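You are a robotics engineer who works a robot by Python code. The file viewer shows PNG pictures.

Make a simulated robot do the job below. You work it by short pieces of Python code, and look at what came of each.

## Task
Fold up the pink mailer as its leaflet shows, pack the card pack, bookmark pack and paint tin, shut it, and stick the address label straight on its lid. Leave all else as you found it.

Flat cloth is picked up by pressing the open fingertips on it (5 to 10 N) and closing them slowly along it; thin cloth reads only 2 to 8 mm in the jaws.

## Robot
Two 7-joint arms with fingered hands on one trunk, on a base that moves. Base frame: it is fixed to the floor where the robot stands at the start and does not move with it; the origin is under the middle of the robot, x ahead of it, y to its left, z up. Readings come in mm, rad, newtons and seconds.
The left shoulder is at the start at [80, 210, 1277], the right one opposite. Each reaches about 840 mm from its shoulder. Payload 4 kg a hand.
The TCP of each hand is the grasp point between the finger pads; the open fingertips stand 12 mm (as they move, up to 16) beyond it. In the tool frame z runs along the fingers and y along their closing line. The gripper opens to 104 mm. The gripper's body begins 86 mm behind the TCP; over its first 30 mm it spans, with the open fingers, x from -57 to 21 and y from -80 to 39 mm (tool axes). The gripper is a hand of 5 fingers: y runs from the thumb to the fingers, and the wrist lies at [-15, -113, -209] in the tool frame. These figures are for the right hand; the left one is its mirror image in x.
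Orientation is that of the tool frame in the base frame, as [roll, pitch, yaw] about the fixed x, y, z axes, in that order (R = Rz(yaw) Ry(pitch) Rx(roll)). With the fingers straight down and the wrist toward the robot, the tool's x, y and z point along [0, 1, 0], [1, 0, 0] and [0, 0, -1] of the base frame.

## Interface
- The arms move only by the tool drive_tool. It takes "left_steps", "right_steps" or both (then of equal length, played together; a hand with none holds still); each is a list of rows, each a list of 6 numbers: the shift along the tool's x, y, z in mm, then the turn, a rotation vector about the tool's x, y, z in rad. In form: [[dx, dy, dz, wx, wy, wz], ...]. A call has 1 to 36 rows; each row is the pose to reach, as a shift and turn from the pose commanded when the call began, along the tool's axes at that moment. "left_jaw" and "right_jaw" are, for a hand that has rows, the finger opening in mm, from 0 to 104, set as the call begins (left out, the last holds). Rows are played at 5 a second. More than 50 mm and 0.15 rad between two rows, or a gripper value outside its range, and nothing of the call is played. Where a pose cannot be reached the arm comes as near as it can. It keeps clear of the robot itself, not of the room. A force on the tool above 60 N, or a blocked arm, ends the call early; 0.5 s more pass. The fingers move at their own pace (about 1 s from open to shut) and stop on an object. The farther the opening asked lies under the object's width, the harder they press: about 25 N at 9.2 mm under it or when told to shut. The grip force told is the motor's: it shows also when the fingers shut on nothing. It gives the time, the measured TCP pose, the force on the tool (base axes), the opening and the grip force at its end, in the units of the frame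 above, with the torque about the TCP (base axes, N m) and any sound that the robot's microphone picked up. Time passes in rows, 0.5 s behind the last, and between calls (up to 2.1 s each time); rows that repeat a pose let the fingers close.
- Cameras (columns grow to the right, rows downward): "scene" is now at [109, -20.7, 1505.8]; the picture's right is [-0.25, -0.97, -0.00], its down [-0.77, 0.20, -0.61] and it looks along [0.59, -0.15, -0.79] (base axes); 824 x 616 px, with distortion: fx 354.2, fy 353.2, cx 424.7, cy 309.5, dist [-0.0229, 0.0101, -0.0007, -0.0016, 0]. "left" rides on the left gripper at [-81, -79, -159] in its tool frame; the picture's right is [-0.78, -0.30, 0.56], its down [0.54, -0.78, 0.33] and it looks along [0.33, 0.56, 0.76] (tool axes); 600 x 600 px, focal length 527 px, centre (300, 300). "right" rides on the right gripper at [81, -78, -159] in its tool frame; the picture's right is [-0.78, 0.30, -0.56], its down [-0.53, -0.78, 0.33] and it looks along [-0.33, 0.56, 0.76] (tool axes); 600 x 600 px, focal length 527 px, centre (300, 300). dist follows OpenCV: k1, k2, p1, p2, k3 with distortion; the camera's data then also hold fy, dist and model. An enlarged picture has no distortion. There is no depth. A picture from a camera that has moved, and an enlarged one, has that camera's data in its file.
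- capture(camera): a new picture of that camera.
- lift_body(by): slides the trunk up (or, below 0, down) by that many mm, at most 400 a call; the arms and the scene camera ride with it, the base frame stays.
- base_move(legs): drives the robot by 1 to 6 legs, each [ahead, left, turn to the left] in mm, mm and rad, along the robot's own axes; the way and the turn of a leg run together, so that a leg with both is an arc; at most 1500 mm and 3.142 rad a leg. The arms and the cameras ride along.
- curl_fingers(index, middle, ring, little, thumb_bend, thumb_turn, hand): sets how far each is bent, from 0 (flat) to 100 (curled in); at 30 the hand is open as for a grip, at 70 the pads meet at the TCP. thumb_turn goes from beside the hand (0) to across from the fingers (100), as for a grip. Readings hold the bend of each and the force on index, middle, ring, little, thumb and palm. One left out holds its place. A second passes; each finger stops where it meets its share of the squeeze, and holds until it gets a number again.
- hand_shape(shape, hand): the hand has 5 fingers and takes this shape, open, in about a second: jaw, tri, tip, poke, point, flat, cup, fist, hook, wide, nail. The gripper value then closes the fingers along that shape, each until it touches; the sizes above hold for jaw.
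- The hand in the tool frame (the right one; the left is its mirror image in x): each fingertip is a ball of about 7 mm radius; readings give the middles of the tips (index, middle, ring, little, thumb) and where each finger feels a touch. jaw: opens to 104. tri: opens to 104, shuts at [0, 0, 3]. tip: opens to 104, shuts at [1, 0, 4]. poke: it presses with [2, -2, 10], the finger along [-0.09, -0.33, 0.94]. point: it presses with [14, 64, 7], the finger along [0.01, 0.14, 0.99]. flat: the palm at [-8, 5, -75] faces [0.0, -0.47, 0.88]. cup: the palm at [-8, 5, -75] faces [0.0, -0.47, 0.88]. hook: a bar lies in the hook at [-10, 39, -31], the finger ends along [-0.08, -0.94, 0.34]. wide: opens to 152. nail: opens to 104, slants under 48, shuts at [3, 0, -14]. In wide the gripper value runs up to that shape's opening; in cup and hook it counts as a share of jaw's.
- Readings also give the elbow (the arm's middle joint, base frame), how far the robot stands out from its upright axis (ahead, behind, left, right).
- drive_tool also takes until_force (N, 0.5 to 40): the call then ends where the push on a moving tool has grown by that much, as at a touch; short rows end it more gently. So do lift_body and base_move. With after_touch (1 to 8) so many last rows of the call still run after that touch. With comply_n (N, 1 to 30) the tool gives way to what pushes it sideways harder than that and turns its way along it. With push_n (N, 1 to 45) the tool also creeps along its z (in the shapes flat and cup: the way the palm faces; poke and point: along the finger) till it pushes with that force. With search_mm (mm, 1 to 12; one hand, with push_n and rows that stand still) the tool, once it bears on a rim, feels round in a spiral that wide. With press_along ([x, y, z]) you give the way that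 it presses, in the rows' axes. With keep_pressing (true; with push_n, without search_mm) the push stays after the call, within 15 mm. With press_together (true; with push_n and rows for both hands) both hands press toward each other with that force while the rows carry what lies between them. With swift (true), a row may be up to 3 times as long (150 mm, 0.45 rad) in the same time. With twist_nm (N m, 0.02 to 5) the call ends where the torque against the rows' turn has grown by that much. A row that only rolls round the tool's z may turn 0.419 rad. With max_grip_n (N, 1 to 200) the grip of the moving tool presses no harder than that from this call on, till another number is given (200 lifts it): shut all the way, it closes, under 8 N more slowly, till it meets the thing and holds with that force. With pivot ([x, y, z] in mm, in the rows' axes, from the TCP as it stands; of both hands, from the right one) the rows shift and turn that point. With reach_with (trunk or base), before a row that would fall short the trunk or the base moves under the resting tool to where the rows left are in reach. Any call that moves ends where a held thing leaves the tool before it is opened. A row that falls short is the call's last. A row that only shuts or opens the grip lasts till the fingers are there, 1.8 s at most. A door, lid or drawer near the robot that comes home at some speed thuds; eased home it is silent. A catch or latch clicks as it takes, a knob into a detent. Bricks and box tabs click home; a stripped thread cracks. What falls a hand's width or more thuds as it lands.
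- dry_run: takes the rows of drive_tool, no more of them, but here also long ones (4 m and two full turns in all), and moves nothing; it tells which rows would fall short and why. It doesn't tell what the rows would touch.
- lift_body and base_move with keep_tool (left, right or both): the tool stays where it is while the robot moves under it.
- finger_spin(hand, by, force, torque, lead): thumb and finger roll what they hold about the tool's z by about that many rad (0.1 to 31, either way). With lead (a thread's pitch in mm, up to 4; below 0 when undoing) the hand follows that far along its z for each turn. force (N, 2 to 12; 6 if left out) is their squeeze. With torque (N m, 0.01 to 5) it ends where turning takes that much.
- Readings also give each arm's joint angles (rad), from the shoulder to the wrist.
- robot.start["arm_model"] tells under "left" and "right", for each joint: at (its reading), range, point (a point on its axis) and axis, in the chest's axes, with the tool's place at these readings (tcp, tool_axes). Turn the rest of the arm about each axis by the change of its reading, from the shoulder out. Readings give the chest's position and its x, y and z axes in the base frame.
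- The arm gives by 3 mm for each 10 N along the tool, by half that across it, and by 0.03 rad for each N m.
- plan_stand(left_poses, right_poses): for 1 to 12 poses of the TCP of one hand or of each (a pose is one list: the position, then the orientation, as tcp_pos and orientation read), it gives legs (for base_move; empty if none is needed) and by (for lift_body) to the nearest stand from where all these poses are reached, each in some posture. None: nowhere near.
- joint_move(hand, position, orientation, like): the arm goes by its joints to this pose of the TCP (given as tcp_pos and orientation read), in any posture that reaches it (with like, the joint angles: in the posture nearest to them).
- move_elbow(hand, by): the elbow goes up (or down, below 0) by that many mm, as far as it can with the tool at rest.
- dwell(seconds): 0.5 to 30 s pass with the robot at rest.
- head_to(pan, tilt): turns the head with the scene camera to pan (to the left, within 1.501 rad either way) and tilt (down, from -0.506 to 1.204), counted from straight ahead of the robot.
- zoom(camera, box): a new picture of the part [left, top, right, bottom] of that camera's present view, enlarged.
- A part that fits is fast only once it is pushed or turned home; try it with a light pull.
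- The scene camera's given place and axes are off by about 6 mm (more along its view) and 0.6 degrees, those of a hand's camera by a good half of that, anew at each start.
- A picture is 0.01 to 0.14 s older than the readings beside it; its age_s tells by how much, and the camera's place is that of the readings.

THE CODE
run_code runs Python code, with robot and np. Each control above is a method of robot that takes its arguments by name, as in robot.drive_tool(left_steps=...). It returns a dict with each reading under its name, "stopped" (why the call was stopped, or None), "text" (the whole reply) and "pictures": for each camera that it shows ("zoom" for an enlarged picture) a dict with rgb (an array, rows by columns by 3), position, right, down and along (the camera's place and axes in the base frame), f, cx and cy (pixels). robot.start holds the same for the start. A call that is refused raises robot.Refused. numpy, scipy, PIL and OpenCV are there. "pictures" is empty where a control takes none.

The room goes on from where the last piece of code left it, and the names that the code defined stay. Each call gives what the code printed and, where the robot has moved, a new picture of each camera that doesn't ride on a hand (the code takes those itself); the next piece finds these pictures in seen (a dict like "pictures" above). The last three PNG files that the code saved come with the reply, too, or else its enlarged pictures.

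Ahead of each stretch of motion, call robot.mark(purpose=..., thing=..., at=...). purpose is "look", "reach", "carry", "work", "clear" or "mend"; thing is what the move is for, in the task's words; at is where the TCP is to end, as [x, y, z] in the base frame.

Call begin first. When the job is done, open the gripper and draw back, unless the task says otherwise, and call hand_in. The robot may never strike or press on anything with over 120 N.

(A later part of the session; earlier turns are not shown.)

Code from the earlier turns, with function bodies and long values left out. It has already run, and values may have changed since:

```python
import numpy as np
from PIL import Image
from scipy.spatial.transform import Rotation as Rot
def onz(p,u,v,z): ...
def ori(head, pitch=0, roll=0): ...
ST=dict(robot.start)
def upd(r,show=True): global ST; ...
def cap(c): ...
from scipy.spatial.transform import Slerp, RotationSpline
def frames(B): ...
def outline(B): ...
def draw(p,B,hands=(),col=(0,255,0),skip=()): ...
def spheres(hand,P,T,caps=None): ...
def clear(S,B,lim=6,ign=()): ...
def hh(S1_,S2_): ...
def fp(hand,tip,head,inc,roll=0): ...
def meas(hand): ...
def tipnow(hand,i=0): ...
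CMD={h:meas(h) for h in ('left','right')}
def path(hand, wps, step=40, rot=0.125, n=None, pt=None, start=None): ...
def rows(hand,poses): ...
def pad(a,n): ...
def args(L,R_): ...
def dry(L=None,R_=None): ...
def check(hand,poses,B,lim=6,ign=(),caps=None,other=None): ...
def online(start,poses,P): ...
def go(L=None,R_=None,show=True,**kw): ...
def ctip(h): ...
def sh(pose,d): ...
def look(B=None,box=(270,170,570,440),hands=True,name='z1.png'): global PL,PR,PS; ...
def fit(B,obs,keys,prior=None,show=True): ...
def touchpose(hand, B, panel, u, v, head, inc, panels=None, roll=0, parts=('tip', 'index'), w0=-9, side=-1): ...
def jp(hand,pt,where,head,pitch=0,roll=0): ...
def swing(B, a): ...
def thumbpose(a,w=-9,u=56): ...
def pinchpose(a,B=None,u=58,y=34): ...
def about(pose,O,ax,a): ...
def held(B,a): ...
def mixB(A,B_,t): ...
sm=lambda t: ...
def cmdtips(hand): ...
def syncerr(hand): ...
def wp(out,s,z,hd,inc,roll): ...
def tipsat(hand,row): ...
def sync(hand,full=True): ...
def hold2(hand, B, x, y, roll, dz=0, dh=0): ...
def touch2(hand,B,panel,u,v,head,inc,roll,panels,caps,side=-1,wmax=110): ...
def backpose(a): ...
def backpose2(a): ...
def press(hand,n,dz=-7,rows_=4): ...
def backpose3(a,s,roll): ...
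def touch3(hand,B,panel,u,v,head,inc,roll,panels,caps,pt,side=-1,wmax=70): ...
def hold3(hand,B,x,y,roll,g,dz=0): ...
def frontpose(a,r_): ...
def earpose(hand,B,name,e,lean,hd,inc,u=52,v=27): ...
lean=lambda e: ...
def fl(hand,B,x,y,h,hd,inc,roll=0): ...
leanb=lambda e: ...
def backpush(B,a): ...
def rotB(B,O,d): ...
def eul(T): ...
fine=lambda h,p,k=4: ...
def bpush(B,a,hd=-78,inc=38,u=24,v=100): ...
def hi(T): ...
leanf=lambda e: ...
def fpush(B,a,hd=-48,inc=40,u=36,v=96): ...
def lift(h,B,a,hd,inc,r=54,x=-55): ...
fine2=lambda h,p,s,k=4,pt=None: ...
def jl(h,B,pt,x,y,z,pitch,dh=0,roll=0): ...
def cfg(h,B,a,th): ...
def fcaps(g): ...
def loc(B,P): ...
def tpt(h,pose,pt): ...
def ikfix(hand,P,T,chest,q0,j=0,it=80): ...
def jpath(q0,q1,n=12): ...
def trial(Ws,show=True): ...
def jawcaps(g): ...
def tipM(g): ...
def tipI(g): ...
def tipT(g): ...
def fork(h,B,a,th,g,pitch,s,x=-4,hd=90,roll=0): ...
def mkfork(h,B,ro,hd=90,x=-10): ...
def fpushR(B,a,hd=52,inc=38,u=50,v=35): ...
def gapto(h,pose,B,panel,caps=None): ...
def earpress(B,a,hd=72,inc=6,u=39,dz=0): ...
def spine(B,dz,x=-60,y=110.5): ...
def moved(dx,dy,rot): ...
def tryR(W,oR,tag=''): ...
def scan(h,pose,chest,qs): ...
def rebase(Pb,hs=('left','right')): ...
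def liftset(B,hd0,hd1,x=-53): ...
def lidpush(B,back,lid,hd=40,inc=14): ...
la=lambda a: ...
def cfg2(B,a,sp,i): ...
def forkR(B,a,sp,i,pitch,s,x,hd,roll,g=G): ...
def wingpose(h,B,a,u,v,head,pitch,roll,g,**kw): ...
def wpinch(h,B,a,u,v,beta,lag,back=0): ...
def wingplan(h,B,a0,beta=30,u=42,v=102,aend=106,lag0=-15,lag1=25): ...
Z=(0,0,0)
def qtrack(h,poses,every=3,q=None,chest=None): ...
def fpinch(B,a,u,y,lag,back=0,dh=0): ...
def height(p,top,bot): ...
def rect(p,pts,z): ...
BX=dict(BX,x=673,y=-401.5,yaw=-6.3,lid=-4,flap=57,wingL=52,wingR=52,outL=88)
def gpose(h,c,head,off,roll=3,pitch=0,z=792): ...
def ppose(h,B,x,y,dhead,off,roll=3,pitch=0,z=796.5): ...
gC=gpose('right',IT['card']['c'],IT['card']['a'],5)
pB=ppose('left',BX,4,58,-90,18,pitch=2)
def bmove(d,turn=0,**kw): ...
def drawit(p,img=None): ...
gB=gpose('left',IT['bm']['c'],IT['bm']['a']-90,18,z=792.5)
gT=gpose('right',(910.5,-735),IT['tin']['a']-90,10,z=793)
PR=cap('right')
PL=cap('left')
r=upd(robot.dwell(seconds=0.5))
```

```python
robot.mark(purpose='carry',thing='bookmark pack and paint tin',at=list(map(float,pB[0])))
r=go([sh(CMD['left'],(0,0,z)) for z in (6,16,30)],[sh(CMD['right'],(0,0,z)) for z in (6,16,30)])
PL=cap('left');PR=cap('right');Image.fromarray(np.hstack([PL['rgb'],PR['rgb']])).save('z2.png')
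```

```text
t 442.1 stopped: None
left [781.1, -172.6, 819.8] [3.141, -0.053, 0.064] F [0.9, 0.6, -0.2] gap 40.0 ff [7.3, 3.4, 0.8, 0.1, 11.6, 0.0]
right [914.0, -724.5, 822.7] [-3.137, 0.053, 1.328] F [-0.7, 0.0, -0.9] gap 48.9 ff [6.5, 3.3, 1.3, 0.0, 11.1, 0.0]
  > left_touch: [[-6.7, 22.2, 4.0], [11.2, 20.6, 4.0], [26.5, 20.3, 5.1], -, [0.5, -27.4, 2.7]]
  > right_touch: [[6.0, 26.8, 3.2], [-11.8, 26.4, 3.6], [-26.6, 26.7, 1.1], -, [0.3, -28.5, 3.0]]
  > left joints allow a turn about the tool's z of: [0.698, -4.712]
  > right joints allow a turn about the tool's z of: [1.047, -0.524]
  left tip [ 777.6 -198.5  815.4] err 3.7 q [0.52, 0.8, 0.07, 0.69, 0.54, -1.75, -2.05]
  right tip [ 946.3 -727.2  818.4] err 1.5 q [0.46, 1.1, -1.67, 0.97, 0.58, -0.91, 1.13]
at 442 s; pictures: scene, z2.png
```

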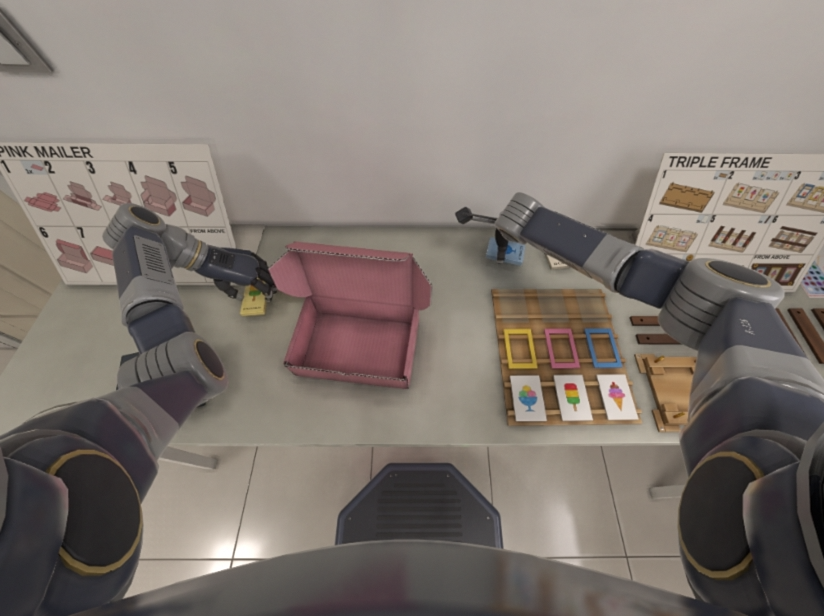

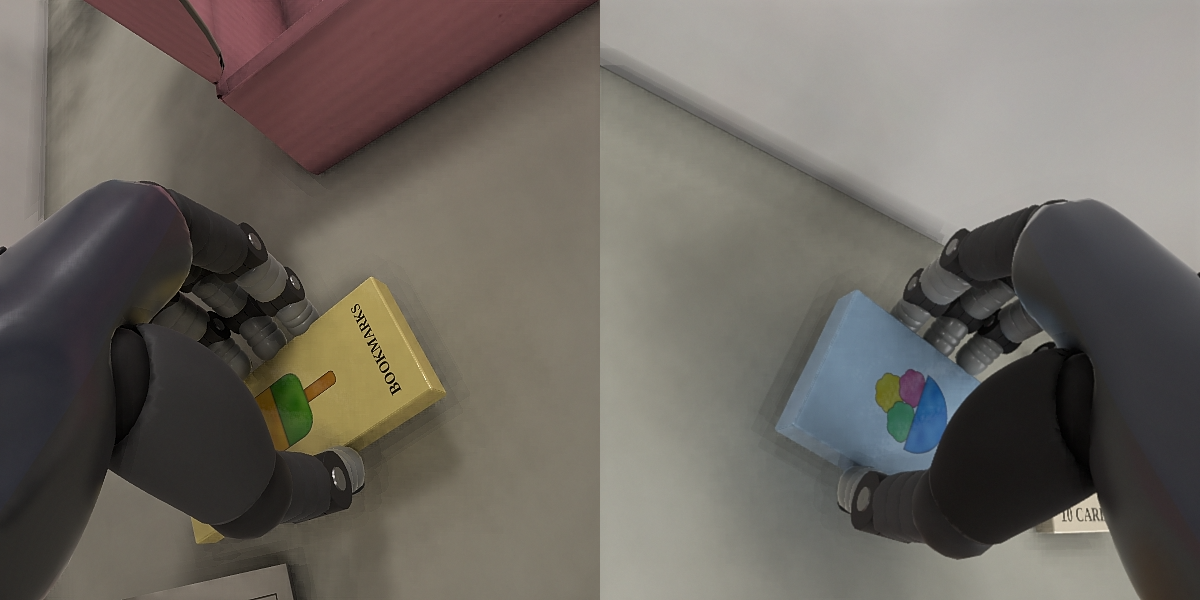

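```python
def intool(h,P): p,T=meas(h); return np.round((P-p)@T,1)
zb=meas('left')[0][2]-2.5
print([intool('left',onz(PL,*q,zb)) for q in ((370,277),(436,391),(194,538))])
zt=meas('right')[0][2]+0.7
print([intool('right',onz(PR,*q,zt)) for q in ((259,290),(192,430))])
def itemcaps(h,x0,x1,y0,y1,z):  # in tool frame of that hand; caps are given for the right hand
    s=-1 if h=='left' else 1
    C=[(s*x0,y0,z),(s*x1,y0,z),(s*x1,y1,z),(s*x0,y1,z)]; return [('item',C[i],C[(i+1)%4],5) for i in range(4)]
capB=jawcaps(44)+itemcaps('left',-37,69,-22,16,6); capT=jawcaps(50)+itemcaps('right',28,-48,-23,22,6)
pB=ppose('left',BX,3,59-3.3,-90,16,pitch=1,z=796); pT=ppose('right',BX,-2,-56,90,10,pitch=2,z=796.5)
LL=path('left',[(np.array([735,-185,868.]),gB[1]),(np.array([648,-235,890.]),ori(-92,0,6)),(np.array([640,-305,890.]),ori(-95,0,6)),sh(pB,(-6,-8,72)),sh(pB,(0,-2,25)),sh(pB,(0,0,3))],step=32,pt=Z)
wT=(np.array([640,-615,888.]),ori(72,1,-4))
RR=path('right',[(np.array([860,-712,868.]),ori(-5,0,-3)),(np.array([720,-668,886.]),ori(35,0,-3)),wT],n=len(LL),pt=Z)
ig=[(a,b) for a in('tip','ttip','fing','lit','thumb','item') for b in ('floor','table','eFR','eBR','outR','eFL','eBL','outL')]
check('left',LL,BX,lim=18,caps=capB,ign=ig,other=[p+(capT,) for p in RR]); check('right',RR,BX,lim=25,caps=capT,ign=ig)
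dry(LL,RR); qtrack('left',LL,3); qtrack('right',RR,4)
```

```text
[array([-39.4,  25.3,   0.4]), array([-42.9, -24. ,   0.2]), array([ 69.3, -27.9,   6.2])]
[array([28.6, 30.8, -2.4]), array([ 30.2, -26.9,  -2.2])]
left 12 rows; near: {('item', 'leafL'): (17.4, 0), ('lit', 'wingL'): (15.6, 3), ('item', 'back'): (13.8, 11), ('ttip', 'spL'): (16.0, 10), ('thumb', 'spL'): (6.5, 11), ('ttip', 'inL'): (10.1, 11), ('thumb', 'inL'): (5.3, 11)} ('other hand', (177, 'fing', 'fing', 10))
right 12 rows; near: {} 
every row is in reach
left fingertips at the last pose, as now bent (base frame): [[658.0, -370.0, 794.0], [675.0, -372.0, 795.0], [691.0, -371.0, 800.0], [705.0, -370.0, 813.0], [670.0, -313.0, 797.0]]
right fingertips at the last pose, as now bent (base frame): [[645.0, -583.0, 883.0], [662.0, -588.0, 884.0], [676.0, -593.0, 889.0], [688.0, -600.0, 902.0], [630.0, -647.0, 885.0]]
0 [ 0.6  0.7 -0.1  0.9  0.7 -1.8 -1.9] e 0 0.00 m 0.16 elbow [ 498. -214. 1024.] wrist [ 757.  -65. 1057.]
3 [ 1.1  0.6 -0.7  1.4  1.1 -1.9 -1.7] e 0 0.00 m 0.11 elbow [ 403. -178. 1000.] wrist [ 676.  -93. 1094.]
6 [ 1.4  0.7 -1.4  1.7  1.3 -1.6 -1.5] e 0 0.00 m 0.35 elbow [ 353. -133. 1022.] wrist [ 642. -165. 1100.]
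9 [ 1.2  0.8 -1.6  1.6  1.4 -1.4 -1.3] e 0 0.00 m 0.62 elbow [ 409. -112. 1050.] wrist [ 678. -244. 1073.]
11 [ 1.2  0.7 -1.6  1.4  1.4 -1.3 -1.5] e 0 0.00 m 0.70 elbow [ 403. -126. 1035.] wrist [ 682. -236. 1011.]
0 [ 0.6  1.1 -1.6  1.2  0.5 -1.   1. ] e 0 0.00 m 0.94 elbow [ 549. -903. 1119.] wrist [ 768. -704. 1064.]
4 [ 1.   0.9 -1.7  1.7  0.6 -1.   0.5] e 0 0.00 m 0.84 elbow [ 456. -946. 1077.] wrist [ 662. -728. 1093.]
8 [ 1.2  0.9 -1.8  1.9  0.8 -1.  -0.1] e 0 0.00 m 0.66 elbow [ 415. -961. 1075.] wrist [ 613. -736. 1098.]
11 [ 1.1  0.9 -1.8  1.9  1.1 -1.  -0.5] e 0 0.00 m 0.64 elbow [ 426. -959. 1077.] wrist [ 606. -720. 1100.]
at 442 s; pictures: scene
```

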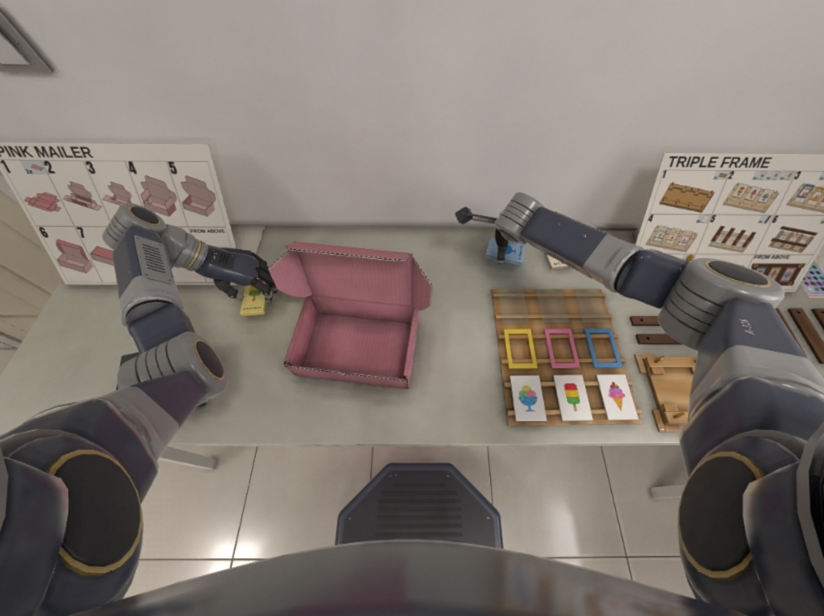

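```python
pB=ppose('left',BX,3,57,-91.5,15,pitch=1,z=796.5)
LL=path('left',[(np.array([735,-183,868.]),ori(-82,0,6)),(np.array([645,-235,892.]),ori(-82,0,9)),(np.array([638,-305,892.]),ori(-92,0,8)),sh(pB,(-6,-8,72)),sh(pB,(0,-2,25)),sh(pB,(0,0,4))],step=30,pt=Z)+[pB]
RR=path('right',[(np.array([860,-712,868.]),ori(-5,0,-3)),(np.array([720,-668,886.]),ori(35,0,-3)),wT],n=len(LL),pt=Z)
check('left',LL,BX,lim=18,caps=capB,ign=ig)
robot.mark(purpose='carry',thing='bookmark pack',at=list(map(float,pB[0])))
r=go(LL,RR)
look(BX,(250,220,450,410))
```

```text
left 14 rows; near: {('item', 'leafL'): (14.0, 0), ('item', 'back'): (12.1, 13), ('ttip', 'spL'): (14.3, 11), ('thumb', 'spL'): (4.5, 12), ('ttip', 'inL'): (8.3, 13), ('thumb', 'inL'): (3.4, 13), ('wrist', 'wingL'): (14.2, 13)} 
t 445.4 stopped: None
left [666.5, -342.6, 798.1] [-3.129, -0.054, -0.139] F [-0.5, -1.1, 1.9] gap 39.3 ff [6.9, 3.5, 4.3, 0.1, 13.2, 0.0]
right [639.9, -613.2, 887.2] [-3.129, 0.071, 2.833] F [0.8, -0.5, -0.5] gap 49.2 ff [6.2, 3.4, 2.1, 0.0, 11.6, 0.0]
  > left_touch: [[-5.7, 20.6, 3.3], [9.3, 20.9, 3.5], [27.3, 20.1, 3.8], -, [-0.1, -26.5, 3.1]]
  > right_touch: [[5.7, 26.2, 4.2], [-11.3, 27.1, 3.9], [-26.7, 27.4, 0.2], -, [0.8, -29.0, 3.4]]
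  > left joints allow a turn about the tool's z of: [2.443, -3.491]
  > right joints allow a turn about the tool's z of: [2.094, 0.0]
  left tip [ 657.9 -367.2  793.4] err 1.9 q [0.62, 0.26, -0.48, 1.41, 0.75, -1.76, -1.78]
  right tip [ 644.8 -581.2  882.5] err 2.0 q [0.78, 1.55, -2.24, 1.94, 1.1, -0.33, 0.12]
at 445 s; pictures: scene, z1.png, z2.png
```

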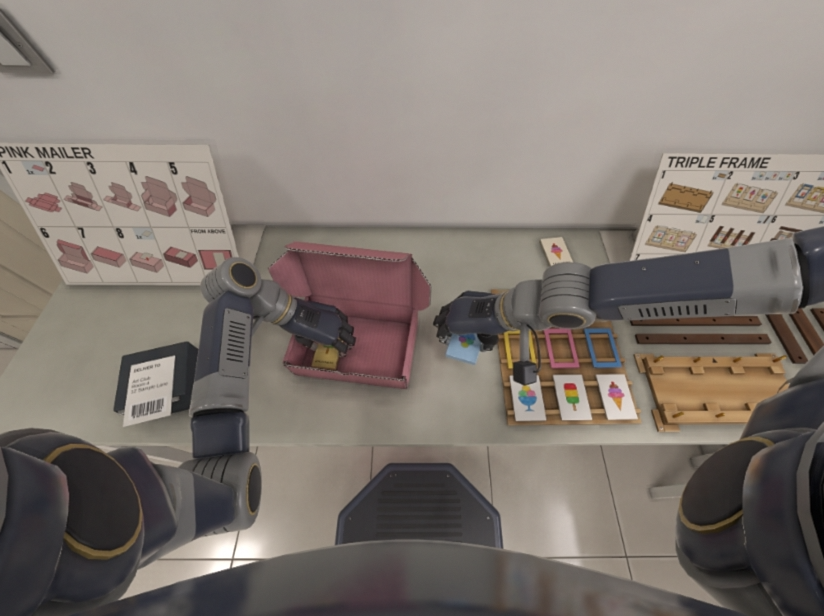

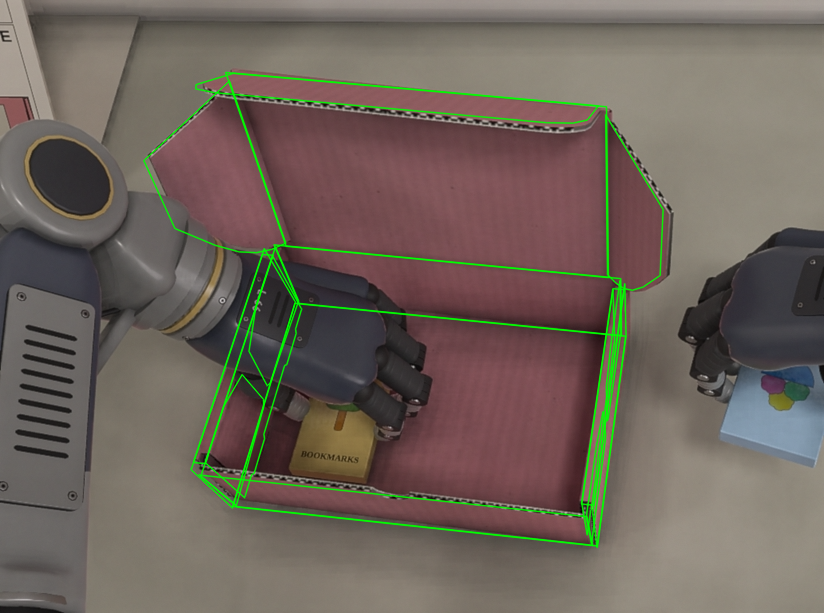

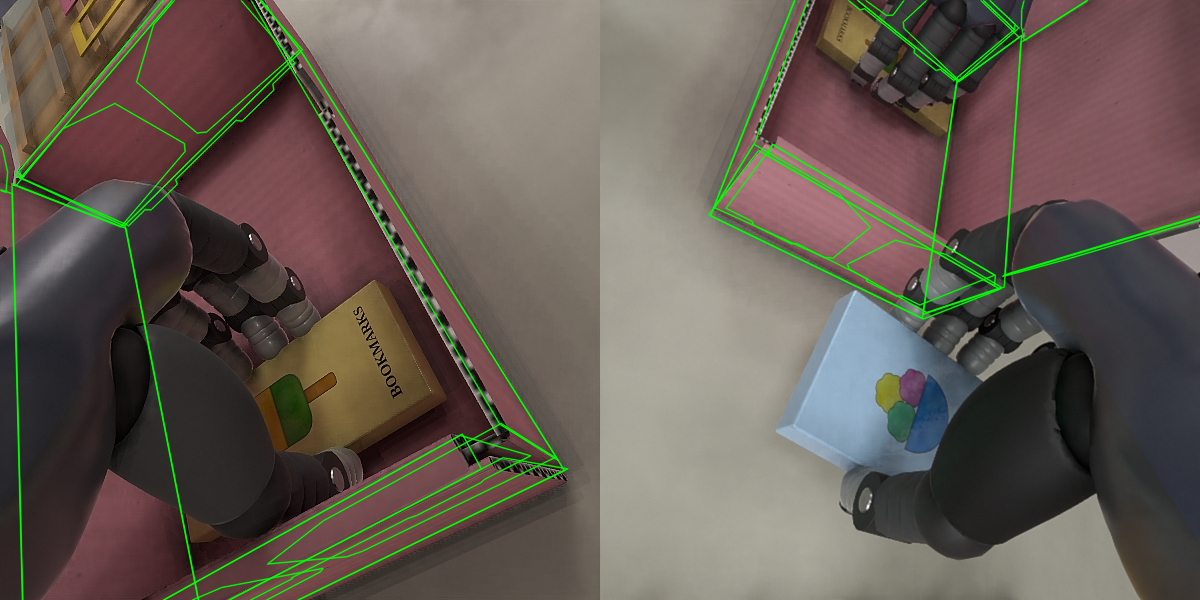

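```python
def Bth(B,th,**kw): return dict(B,lid=(180-B['back'])-th,**kw)
def cgrip(h,B,th,phi,tho,u=26,v=78,g=38,p=45,rho=45,out=0):
    k='wingL' if h=='left' else 'wingR'; s=1 if h=='left' else -1
    M,_,sg=frames(Bth(B,th,**{k:phi}))[k]; C=(M@[u,v*sg,-(8+1.0+out),1])[:3]
    L=frames(Bth(B,tho))['lid'][0]; V,inn,o=L[:3,0],-s*L[:3,1],-L[:3,2]
    p=np.radians(p); r=np.radians(rho); y=inn*np.cos(p)+o*np.sin(p); z=(inn*np.sin(p)-o*np.cos(p))*np.cos(r)-V*np.sin(r)
    T=np.array([np.cross(y,z),y,z]).T
    return C-T@(np.array(tipT(g))*[-s,1,1]),T
chN=np.array([134.5,-400,1259])
TH=[99,95,90,84,76,68,60,52,46,40]; PH=[52,70,86,96,97,97,97,97,97,97]; TO=np.linspace(72,45,10)
for h in ('left','right'):
    ps=[cgrip(h,BX,t,f,o) for t,f,o in zip(TH,PH,TO)]
    for p_,t,f in zip(ps,TH,PH):
        print(t,f,np.round(p_[0]),clear(spheres(h,*p_,jawcaps(38)),Bth(BX,t,wingL=f,wingR=f),12))
    qtrack(h,[ps[0]]*2+ps,3,[0.5,0.8,-0.9,1.2,0.8,-1.1,0.0],chN)
```

```text
99 52 [ 780. -303.  939.] {('tip', 'lid'): 5.2, ('fing', 'lid'): 12.0, ('ttip', 'wingL'): -0.4, ('thumb', 'wingL'): 4.7}
95 70 [ 767. -307.  940.] {('tip', 'lid'): -0.9, ('fing', 'lid'): 6.2, ('fing', 'flap'): 8.2, ('fing', 'wingL'): 8.2, ('ttip', 'wingL'): -0.4, ('thumb', 'wingL'): 7.7}
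90 86 [ 755. -312.  939.] {('tip', 'lid'): -4.2, ('fing', 'lid'): 3.4, ('palm', 'lid'): 7.1, ('fing', 'flap'): 5.4, ('palm', 'flap'): 10.6, ('fing', 'wingL'): 6.8, ('ttip', 'wingL'): -0.4, ('thumb', 'wingL'): 9.4, ('palm', 'wingL'): 10.6}
84 96 [ 745. -316.  937.] {('tip', 'lid'): -4.9, ('fing', 'lid'): 3.5, ('palm', 'lid'): 3.9, ('fing', 'flap'): 5.7, ('palm', 'flap'): 7.1, ('fing', 'wingL'): 7.7, ('ttip', 'wingL'): -0.4, ('thumb', 'wingL'): 9.8, ('palm', 'wingL'): 7.6}
76 97 [ 734. -315.  932.] {('tip', 'lid'): -3.7, ('fing', 'lid'): 5.9, ('palm', 'lid'): 6.4, ('fing', 'flap'): 11.6, ('palm', 'flap'): 9.4, ('ttip', 'wingL'): -0.4, ('thumb', 'wingL'): 9.6, ('palm', 'wingL'): 9.2}
68 97 [ 724. -314.  926.] {('tip', 'lid'): -2.7, ('fing', 'lid'): 8.1, ('palm', 'lid'): 10.6, ('ttip', 'wingL'): -0.4, ('thumb', 'wingL'): 9.4}
60 97 [ 716. -313.  919.] {('tip', 'lid'): -1.9, ('fing', 'lid'): 9.9, ('ttip', 'wingL'): -0.4, ('thumb', 'wingL'): 9.3}
52 97 [ 708. -312.  910.] {('tip', 'lid'): -1.4, ('fing', 'lid'): 11.3, ('ttip', 'wingL'): -0.4, ('thumb', 'wingL'): 9.1}
46 97 [ 703. -312.  904.] {('tip', 'lid'): -1.2, ('ttip', 'wingL'): -0.4, ('thumb', 'wingL'): 9.0}
40 97 [ 699. -311.  896.] {('tip', 'lid'): -1.1, ('ttip', 'wingL'): -0.4, ('thumb', 'wingL'): 8.9}
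0 [ 0.1  1.4 -0.6  0.   1.6 -1.4 -1.3] e 76 0.25 m 0.00 elbow [ 500. -156. 1179.] wrist [ 798. -150. 1141.]
3 [ 0.2  1.1 -0.5  0.2  1.5 -1.4 -1.1] e 0 0.00 m 0.21 elbow [ 472. -128. 1121.] wrist [ 769. -114. 1079.]
6 [ 0.3  0.9 -0.5  0.8  1.5 -1.3 -1. ] e 0 0.00 m 0.67 elbow [ 414. -106. 1053.] wrist [ 715. -119. 1067.]
9 [ 0.5  0.7 -0.6  1.   1.5 -1.3 -1.2] e 0 0.00 m 0.74 elbow [ 368. -102. 1018.] wrist [ 668. -114. 1037.]
11 [ 0.5  0.6 -0.6  1.   1.5 -1.2 -1.3] e 0 0.00 m 0.78 elbow [ 345. -105. 1003.] wrist [ 646. -112. 1016.]
99 52 [ 756. -521.  939.] {('tip', 'lid'): 5.2, ('fing', 'lid'): 12.0, ('ttip', 'wingR'): -0.4, ('thumb', 'wingR'): 4.7}
95 70 [ 745. -514.  940.] {('tip', 'lid'): -0.9, ('fing', 'lid'): 6.2, ('fing', 'flap'): 8.2, ('fing', 'wingR'): 8.2, ('ttip', 'wingR'): -0.4, ('thumb', 'wingR'): 7.7}
90 86 [ 734. -507.  939.] {('tip', 'lid'): -4.2, ('fing', 'lid'): 3.4, ('palm', 'lid'): 7.1, ('fing', 'flap'): 5.4, ('palm', 'flap'): 10.6, ('fing', 'wingR'): 6.8, ('ttip', 'wingR'): -0.4, ('thumb', 'wingR'): 9.4, ('palm', 'wingR'): 10.6}
84 96 [ 725. -501.  937.] {('tip', 'lid'): -4.9, ('fing', 'lid'): 3.5, ('palm', 'lid'): 3.9, ('fing', 'flap'): 5.7, ('palm', 'flap'): 7.1, ('fing', 'wingR'): 7.7, ('ttip', 'wingR'): -0.4, ('thumb', 'wingR'): 9.8, ('palm', 'wingR'): 7.6}
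76 97 [ 714. -499.  932.] {('tip', 'lid'): -3.7, ('fing', 'lid'): 5.9, ('palm', 'lid'): 6.4, ('fing', 'flap'): 11.6, ('palm', 'flap'): 9.4, ('ttip', 'wingR'): -0.4, ('thumb', 'wingR'): 9.6, ('palm', 'wingR'): 9.2}
68 97 [ 704. -498.  926.] {('tip', 'lid'): -2.7, ('fing', 'lid'): 8.1, ('palm', 'lid'): 10.6, ('ttip', 'wingR'): -0.4, ('thumb', 'wingR'): 9.4}
60 97 [ 695. -497.  919.] {('tip', 'lid'): -1.9, ('fing', 'lid'): 9.9, ('ttip', 'wingR'): -0.4, ('thumb', 'wingR'): 9.3}
52 97 [ 688. -496.  910.] {('tip', 'lid'): -1.4, ('fing', 'lid'): 11.3, ('ttip', 'wingR'): -0.4, ('thumb', 'wingR'): 9.1}
46 97 [ 683. -496.  904.] {('tip', 'lid'): -1.2, ('ttip', 'wingR'): -0.4, ('thumb', 'wingR'): 9.0}
40 97 [ 678. -495.  896.] {('tip', 'lid'): -1.1, ('ttip', 'wingR'): -0.4, ('thumb', 'wingR'): 8.9}
0 [ 0.4  1.  -0.7  0.7  1.5 -1.3 -0.8] e 0 0.00 m 0.65 elbow [ 423. -718. 1075.] wrist [ 723. -711. 1079.]
3 [ 0.5  0.9 -0.7  0.8  1.5 -1.2 -0.7] e 0 0.00 m 0.77 elbow [ 405. -719. 1057.] wrist [ 704. -703. 1079.]
6 [ 0.6  0.7 -0.7  1.1  1.4 -1.1 -0.8] e 0 0.00 m 0.85 elbow [ 357. -718. 1020.] wrist [ 652. -686. 1067.]
9 [ 0.7  0.5 -0.8  1.3  1.4 -1.1 -0.9] e 0 0.00 m 0.92 elbow [ 309. -703.  991.] wrist [ 605. -681. 1037.]
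11 [ 0.7  0.4 -0.8  1.3  1.4 -1.1 -1.1] e 0 0.00 m 0.96 elbow [ 285. -690.  979.] wrist [ 583. -678. 1016.]
at 445 s; pictures: none, as the robot has not moved
```

```python
def basefor(B,dist,dz=0):
    a=np.radians(B['yaw']); return np.array([B['x']-dist*np.cos(a),B['y']-dist*np.sin(a),1259+dz]),B['yaw']
def qtrack2(h,poses,chest,yaw,q,every=3):
    Rz=Rot.from_euler('z',-yaw,degrees=True).as_matrix()
    return qtrack(h,[(Rz@(P-chest),Rz@T) for P,T in poses],every,q,[0,0,0])
chN,yw=basefor(BX,490)
for (u,v,g,p,rho,o0,o1) in ((26,100,48,45,45,62,42),(26,100,50,45,35,62,42),(26,95,50,42,40,66,45)):
    TO=np.linspace(o0,o1,10); h='left'
    ps=[cgrip(h,BX,t,f,o,u,v,g,p,rho) for t,f,o in zip(TH,PH,TO)]
    print((u,v,g,p,rho,o0,o1))
    for p_,t,f in list(zip(ps,TH,PH))[::1]:
        print(t,f,np.round(p_[0]),{k:v for k,v in clear(spheres(h,*p_,jawcaps(g)),Bth(BX,t,wingL=f,wingR=f),10).items() if k[0]!='ttip'})
    qtrack2(h,[ps[0]]*3+ps,chN,yw,[0.5,0.8,-0.9,1.2,0.8,-1.1,0.0],4)
```

```text
(26, 100, 48, 45, 45, 62, 42)
99 52 [ 785. -307.  965.] {('tip', 'lid'): 7.1, ('thumb', 'wingL'): 2.9}
95 70 [ 770. -311.  966.] {('tip', 'lid'): 1.5, ('fing', 'lid'): 5.3, ('tip', 'flap'): 8.5, ('fing', 'flap'): 5.8, ('thumb', 'wingL'): 6.2}
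90 86 [ 756. -316.  966.] {('tip', 'lid'): -1.1, ('fing', 'lid'): 3.4, ('tip', 'flap'): 8.0, ('fing', 'flap'): 4.3, ('thumb', 'wingL'): 8.2}
84 96 [ 744. -319.  963.] {('tip', 'lid'): -1.0, ('fing', 'lid'): 4.6, ('fing', 'flap'): 6.3, ('thumb', 'wingL'): 8.8}
76 97 [ 730. -318.  957.] {('tip', 'lid'): 1.0, ('fing', 'lid'): 8.3, ('thumb', 'wingL'): 8.6}
68 97 [ 717. -317.  950.] {('tip', 'lid'): 2.8, ('thumb', 'wingL'): 8.4}
60 97 [ 706. -315.  941.] {('tip', 'lid'): 4.2, ('thumb', 'wingL'): 8.2}
52 97 [ 696. -314.  931.] {('tip', 'lid'): 5.2, ('thumb', 'wingL'): 8.0}
46 97 [ 689. -314.  923.] {('tip', 'lid'): 5.6, ('thumb', 'wingL'): 7.9}
40 97 [ 683. -313.  914.] {('tip', 'lid'): 5.9, ('thumb', 'wingL'): 7.8}
0 [ 0.5  0.9 -0.8  1.   1.5 -1.3 -0.8] e 0 0.00 m 0.74 elbow [ 260.  332. -206.] wrist [ 554.  299. -158.]
4 [ 0.6  0.8 -0.8  1.1  1.5 -1.2 -0.8] e 0 0.00 m 0.76 elbow [ 244.  335. -218.] wrist [ 535.  293. -158.]
8 [ 0.8  0.6 -0.9  1.4  1.4 -1.2 -0.9] e 0 0.00 m 0.82 elbow [ 176.  324. -261.] wrist [ 463.  281. -182.]
12 [ 0.9  0.3 -0.9  1.5  1.4 -1.2 -1.1] e 0 0.00 m 0.82 elbow [ 115.  284. -289.] wrist [ 410.  281. -230.]
(26, 100, 50, 45, 35, 62, 42)
99 52 [ 786. -307.  965.] {('tip', 'lid'): 8.2, ('thumb', 'wingL'): 6.0}
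95 70 [ 771. -311.  966.] {('tip', 'lid'): 2.7, ('fing', 'lid'): 8.4, ('tip', 'flap'): 9.5, ('fing', 'flap'): 8.8, ('thumb', 'wingL'): 8.7}
90 86 [ 757. -317.  966.] {('tip', 'lid'): 0.1, ('fing', 'lid'): 6.6, ('tip', 'flap'): 8.8, ('fing', 'flap'): 7.2}
84 96 [ 744. -320.  963.] {('tip', 'lid'): 0.3, ('fing', 'lid'): 7.8, ('fing', 'flap'): 9.2}
76 97 [ 731. -319.  958.] {('tip', 'lid'): 2.5, ('thumb', 'wingL'): 9.9}
68 97 [ 718. -317.  951.] {('tip', 'lid'): 4.5, ('thumb', 'wingL'): 9.7}
60 97 [ 707. -316.  942.] {('tip', 'lid'): 6.0, ('thumb', 'wingL'): 9.5}
52 97 [ 696. -315.  932.] {('tip', 'lid'): 7.1, ('thumb', 'wingL'): 9.3}
46 97 [ 690. -314.  923.] {('tip', 'lid'): 7.6, ('thumb', 'wingL'): 9.2}
40 97 [ 684. -313.  914.] {('tip', 'lid'): 7.9, ('thumb', 'wingL'): 9.1}
0 [ 0.4  0.9 -0.7  0.7  1.7 -1.4 -0.9] e 0 0.00 m 0.62 elbow [ 282.  322. -189.] wrist [ 583.  314. -177.]
4 [ 0.5  0.9 -0.7  0.9  1.6 -1.4 -0.8] e 0 0.00 m 0.64 elbow [ 265.  324. -205.] wrist [ 564.  308. -176.]
8 [ 0.7  0.6 -0.8  1.2  1.6 -1.3 -0.9] e 0 0.00 m 0.71 elbow [ 200.  324. -250.] wrist [ 494.  296. -195.]
12 [ 0.8  0.4 -0.8  1.4  1.5 -1.3 -1.1] e 0 0.00 m 0.74 elbow [ 145.  304. -278.] wrist [ 443.  296. -238.]
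(26, 95, 50, 42, 40, 66, 45)
99 52 [ 784. -309.  958.] {('tip', 'lid'): 8.0, ('thumb', 'wingL'): 5.2}
95 70 [ 770. -313.  960.] {('tip', 'lid'): 2.3, ('fing', 'lid'): 8.1, ('thumb', 'wingL'): 7.7}
90 86 [ 757. -318.  959.] {('tip', 'lid'): -0.6, ('fing', 'lid'): 6.0, ('fing', 'flap'): 9.3, ('thumb', 'wingL'): 8.8}
84 96 [ 745. -321.  956.] {('tip', 'lid'): -0.6, ('fing', 'lid'): 6.9, ('thumb', 'wingL'): 8.9}
76 97 [ 732. -320.  951.] {('tip', 'lid'): 1.1, ('thumb', 'wingL'): 8.6}
68 97 [ 720. -319.  944.] {('tip', 'lid'): 2.7, ('thumb', 'wingL'): 8.4}
60 97 [ 709. -318.  936.] {('tip', 'lid'): 3.8, ('thumb', 'wingL'): 8.2}
52 97 [ 699. -317.  926.] {('tip', 'lid'): 4.6, ('thumb', 'wingL'): 8.1}
46 97 [ 693. -316.  918.] {('tip', 'lid'): 4.9, ('thumb', 'wingL'): 7.9}
40 97 [ 687. -315.  909.] {('tip', 'lid'): 5.0, ('thumb', 'wingL'): 7.8}
0 [ 0.4  1.  -0.7  0.8  1.6 -1.4 -0.8] e 0 0.00 m 0.62 elbow [ 287.  322. -185.] wrist [ 587.  303. -168.]
4 [ 0.5  0.9 -0.7  0.9  1.6 -1.4 -0.8] e 0 0.00 m 0.65 elbow [ 270.  327. -199.] wrist [ 568.  297. -167.]
8 [ 0.7  0.7 -0.8  1.2  1.5 -1.3 -0.9] e 0 0.00 m 0.74 elbow [ 205.  331. -244.] wrist [ 496.  285. -186.]
12 [ 0.8  0.5 -0.9  1.4  1.4 -1.2 -1.1] e 0 0.00 m 0.78 elbow [ 148.  311. -274.] wrist [ 444.  285. -227.]
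at 445 s; pictures: none, as the robot has not moved
```

```python
CG=dict(u=26,v=97,g=49,p=44,rho=42)
eyL=frames(BX)['floor'][0][:3,1]; exL=frames(BX)['floor'][0][:3,0]
waitL=sh(cgrip('left',BX,99,52,64,**CG),eyL*70-exL*10)
c=CMD['left']
l1=sh(c,(-4,-5,35)); l2=(c[0]+[-22,0,92],ori(-94,-2,8))
l3=(np.array([650,-255,915.]),Slerp([0,1],Rot.from_matrix([l2[1],waitL[1]]))(0.45).as_matrix())
l4=(np.array([705,-205,945.]),Slerp([0,1],Rot.from_matrix([l2[1],waitL[1]]))(0.8).as_matrix())
LL=[c,c]+path('left',[l1,l2,l3,l4,waitL],step=32,pt=Z)
pT=ppose('right',BX,-2,-56.5,90,13,pitch=2,z=797.5)
RR=[CMD['right']]*4+path('right',[(np.array([630,-530,890.]),ori(80,1,-5)),sh(pT,(-6,4,76)),sh(pT,(0,3,25)),sh(pT,(0,0,4))],step=26,pt=Z)+[pT]
print(len(LL),len(RR),np.round(waitL[0])); n=max(len(RR),len(LL)); RR=pad(RR,n); LL=pad(LL,n)
check('left',LL,BX,lim=18,caps=jawcaps(54),ign=ig,other=[p+(capT,) for p in RR]); check('right',RR,BX,lim=18,caps=capT,ign=ig)
dry(LL,RR); qtrack('left',LL,4); qtrack('right',RR,3)
```

```text
14 15 [ 783. -237.  961.]
left 15 rows; near: {('wrist', 'wingL'): (14.2, 0), ('thumb', 'spL'): (4.0, 0), ('ttip', 'inL'): (5.1, 0), ('thumb', 'inL'): (2.1, 0), ('ttip', 'spL'): (14.1, 2), ('fing', 'wingL'): (16.2, 11)} ('other hand', (129, 'fing', 'fing', 5))
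right 15 rows; near: {('lit', 'wingR'): (12.5, 5), ('ttip', 'spR'): (12.5, 12), ('thumb', 'spR'): (3.2, 13), ('ttip', 'inR'): (6.6, 13), ('thumb', 'inR'): (2.4, 13)} 
every row is in reach
left fingertips at the last pose, as now bent (base frame): [[791.0, -261.0, 969.0], [804.0, -255.0, 961.0], [817.0, -244.0, 956.0], [831.0, -231.0, 958.0], [765.0, -213.0, 949.0]]
right fingertips at the last pose, as now bent (base frame): [[650.0, -423.0, 792.0], [667.0, -425.0, 793.0], [682.0, -427.0, 798.0], [696.0, -431.0, 810.0], [648.0, -490.0, 795.0]]
0 [ 0.7  0.3 -0.6  1.4  0.8 -1.7 -1.8] e 0 0.00 m 0.28 elbow [ 390. -266.  969.] wrist [ 686. -235. 1008.]
4 [ 1.1  0.3 -1.   1.7  1.  -1.8 -1.5] e 0 0.00 m 0.20 elbow [ 366. -231.  974.] wrist [ 642. -223. 1092.]
8 [ 1.4  0.8 -1.3  1.4  1.7 -1.6 -1.3] e 0 0.00 m 0.36 elbow [ 365. -101. 1054.] wrist [ 662.  -80. 1093.]
12 [ 1.   1.1 -1.2  0.8  2.  -1.6 -1.2] e 0 0.00 m 0.36 elbow [ 463.  -89. 1107.] wrist [ 756.  -23. 1097.]
14 [ 0.9  1.1 -1.1  0.7  1.9 -1.6 -1.1] e 0 0.00 m 0.37 elbow [ 491. -106. 1107.] wrist [ 784.  -39. 1095.]
0 [ 0.9  1.4 -2.1  1.9  1.2 -0.5 -0.1] e 0 0.00 m 0.43 elbow [ 519. -978. 1227.] wrist [ 606. -720. 1100.]
3 [ 1.1  1.1 -1.9  1.9  1.1 -0.8 -0.3] e 0 0.00 m 0.62 elbow [ 463. -982. 1135.] wrist [ 606. -720. 1100.]
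6 [ 0.8  0.9 -1.8  1.9  1.  -1.  -0.3] e 0 0.00 m 0.68 elbow [ 486. -925. 1076.] wrist [ 606. -651. 1102.]
9 [ 0.5  0.8 -1.5  1.7  0.9 -1.1 -0.3] e 0 0.00 m 0.89 elbow [ 526. -848. 1051.] wrist [ 629. -569. 1094.]
12 [ 0.4  0.7 -1.5  1.5  0.9 -1.  -0.5] e 0 0.00 m 1.02 elbow [ 507. -826. 1026.] wrist [ 644. -559. 1039.]
14 [ 0.4  0.6 -1.4  1.4  0.9 -1.  -0.6] e 0 0.00 m 1.04 elbow [ 486. -818. 1010.] wrist [ 644. -562. 1011.]
at 445 s; pictures: scene
```

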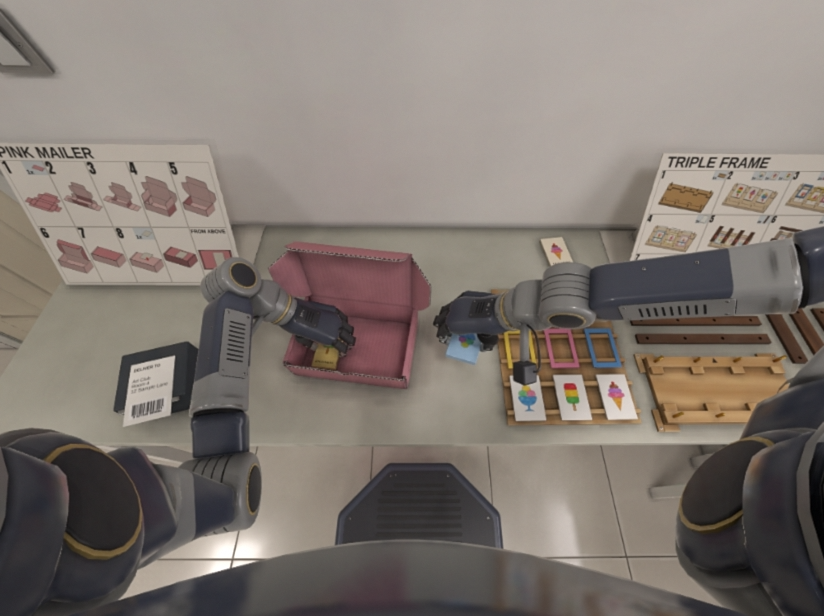

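```python
robot.mark(purpose='carry',thing='paint tin',at=list(map(float,pT[0])))
r=go(LL,RR,left_jaw=52)
look(BX,(250,220,450,410))
```

```text
t 450.0 stopped: None
left [784.3, -234.7, 961.5] [2.795, 0.478, 0.44] F [-0.5, -0.2, -0.3] gap 52.2 ff [0.1, 0.0, 0.0, 0.0, 0.0, 0.0]
right [653.6, -458.8, 796.9] [-3.104, 0.053, 3.025] F [0.1, 0.7, -0.3] gap 49.2 ff [6.5, 3.4, 2.0, 0.0, 11.7, 0.0]
  > right_touch: [[6.3, 27.8, 3.8], [-10.9, 27.3, 4.2], [-26.5, 26.4, -0.2], -, [-0.3, -28.8, 3.1]]
  > left joints allow a turn about the tool's z of: [0.349, -3.316]
  > right joints allow a turn about the tool's z of: [0.0, 0.0]
  left tip [ 795.2 -264.9  969.7] err 2.7 q [0.8, 0.97, -0.66, 0.73, 1.59, -1.77, -1.12]
  right tip [ 652.2 -426.6  791.5] err 3.3 q [0.2, 1.27, -2.17, 1.43, 1.24, -0.34, -0.01]
at 450 s; pictures: scene, z1.png, z2.png
```

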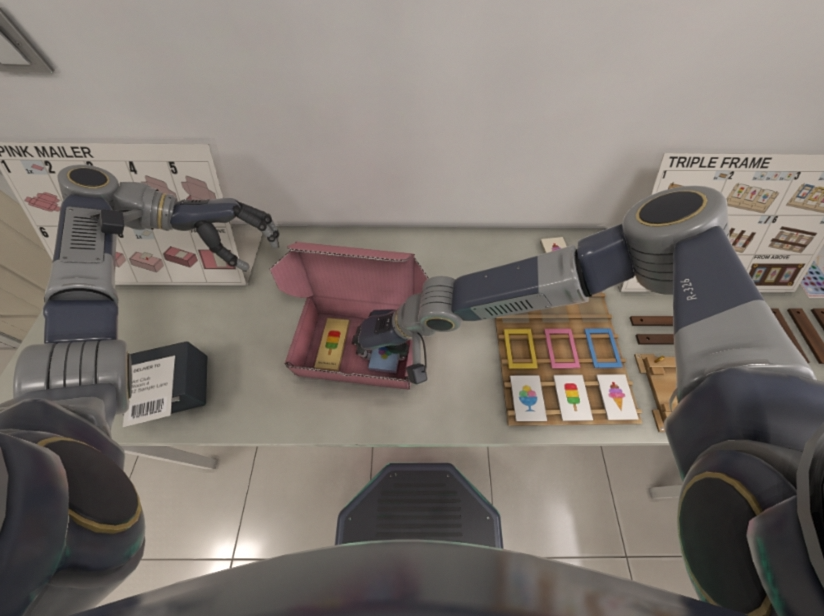

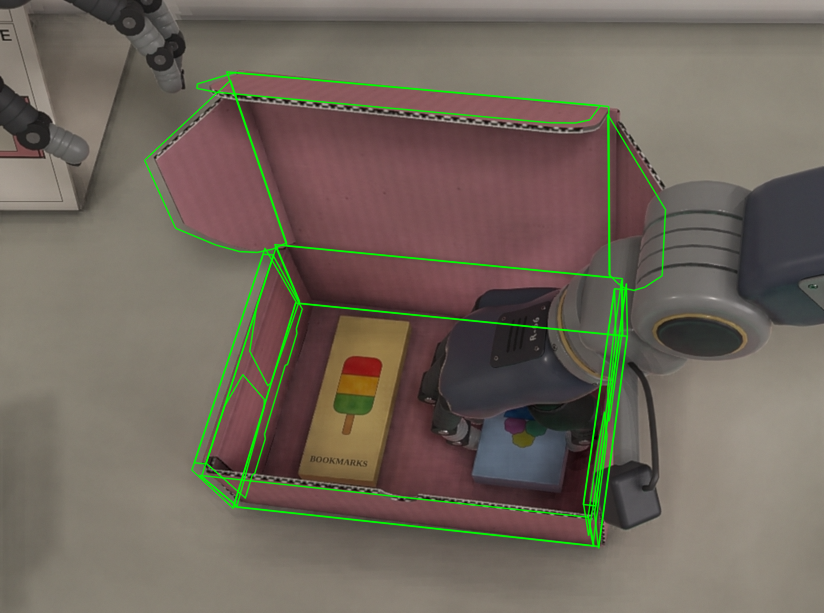

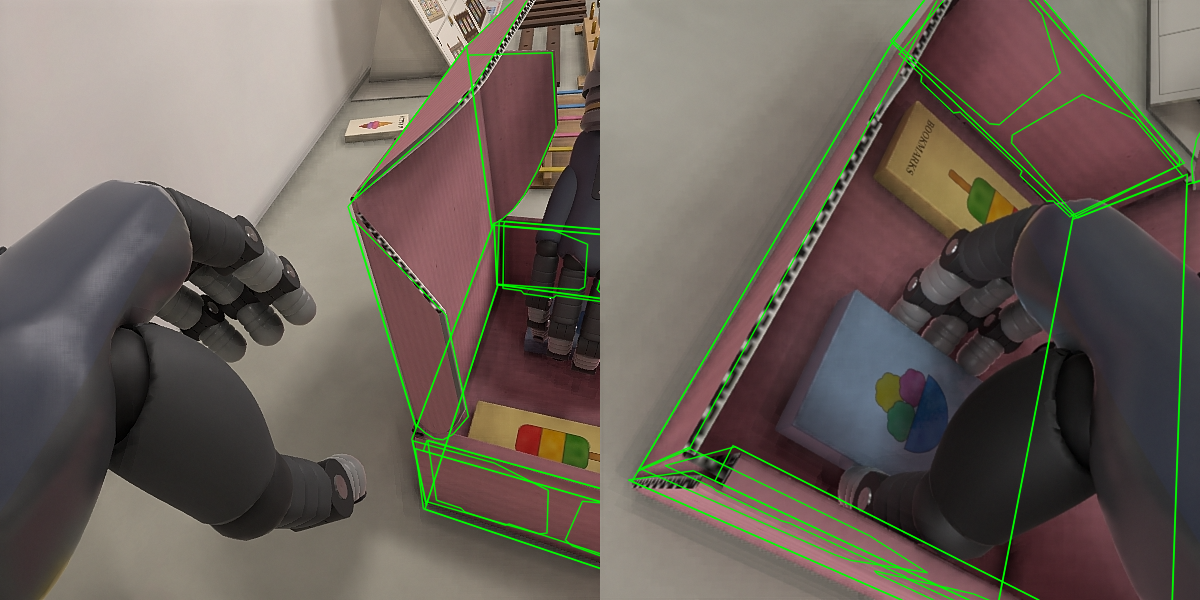

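```python
BX=dict(BX,y=BX['y']-5,x=BX['x']-0.5,flap=61)
c=CMD['right']
hC=sh(gC,(-8,4,60))
RR=[sh(c,(0,1,-0.5)),sh(c,(0,3,0))]+path('right',[sh(c,(-2,8,30)),(c[0]+[-18,2,90],ori(82,0,-6)),(np.array([628,-560,898.]),ori(68,0,-6)),(np.array([700,-700,890.]),ori(40,0,-3)),hC],step=40,pt=Z,start=sh(c,(0,3,0)))
check('right',RR,BX,lim=20,caps=jawcaps(60),ign=ig); dry(None,RR)
robot.mark(purpose='reach',thing='card pack',at=list(map(float,gC[0])))
r=go(None,RR,right_jaw=60)
look(BX,(250,220,450,410)); Image.fromarray(np.hstack([draw(PL,BX),drawit(PR)])).save('z2.png')
```

```text
right 18 rows; near: {('wrist', 'wingR'): (17.6, 0), ('thumb', 'spR'): (8.3, 0), ('ttip', 'inR'): (9.5, 0), ('thumb', 'inR'): (7.2, 0), ('ttip', 'spR'): (16.9, 2), ('lit', 'wingR'): (15.3, 6), ('fing', 'wingR'): (17.0, 7)} 
every row is in reach
right fingertips at the last pose, as now bent (base frame): [[956.0, -851.0, 847.0], [959.0, -868.0, 848.0], [961.0, -883.0, 853.0], [960.0, -898.0, 866.0], [892.0, -866.0, 849.0]]
t 454.7 stopped: None
left [784.5, -236.1, 962.3] [2.795, 0.476, 0.441] F [0.3, 0.3, -0.1] gap 52.2 ff [0.1, 0.0, 0.0, 0.0, 0.0, 0.0]
right [920.4, -860.9, 851.4] [3.141, 0.053, 1.705] F [0.1, -0.2, -1.0] gap 59.6 ff [0.0, 0.1, 0.0, 0.0, 0.1, 0.0]
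  > right joints allow a turn about the tool's z of: [0.0, 0.0]
  right tip [ 956.1 -850.8  847.2] err 5.0 q [0.73, 1.37, -2.05, 0.9, 1.54, -0.43, 0.17]
at 455 s; pictures: scene, z1.png, z2.png
```

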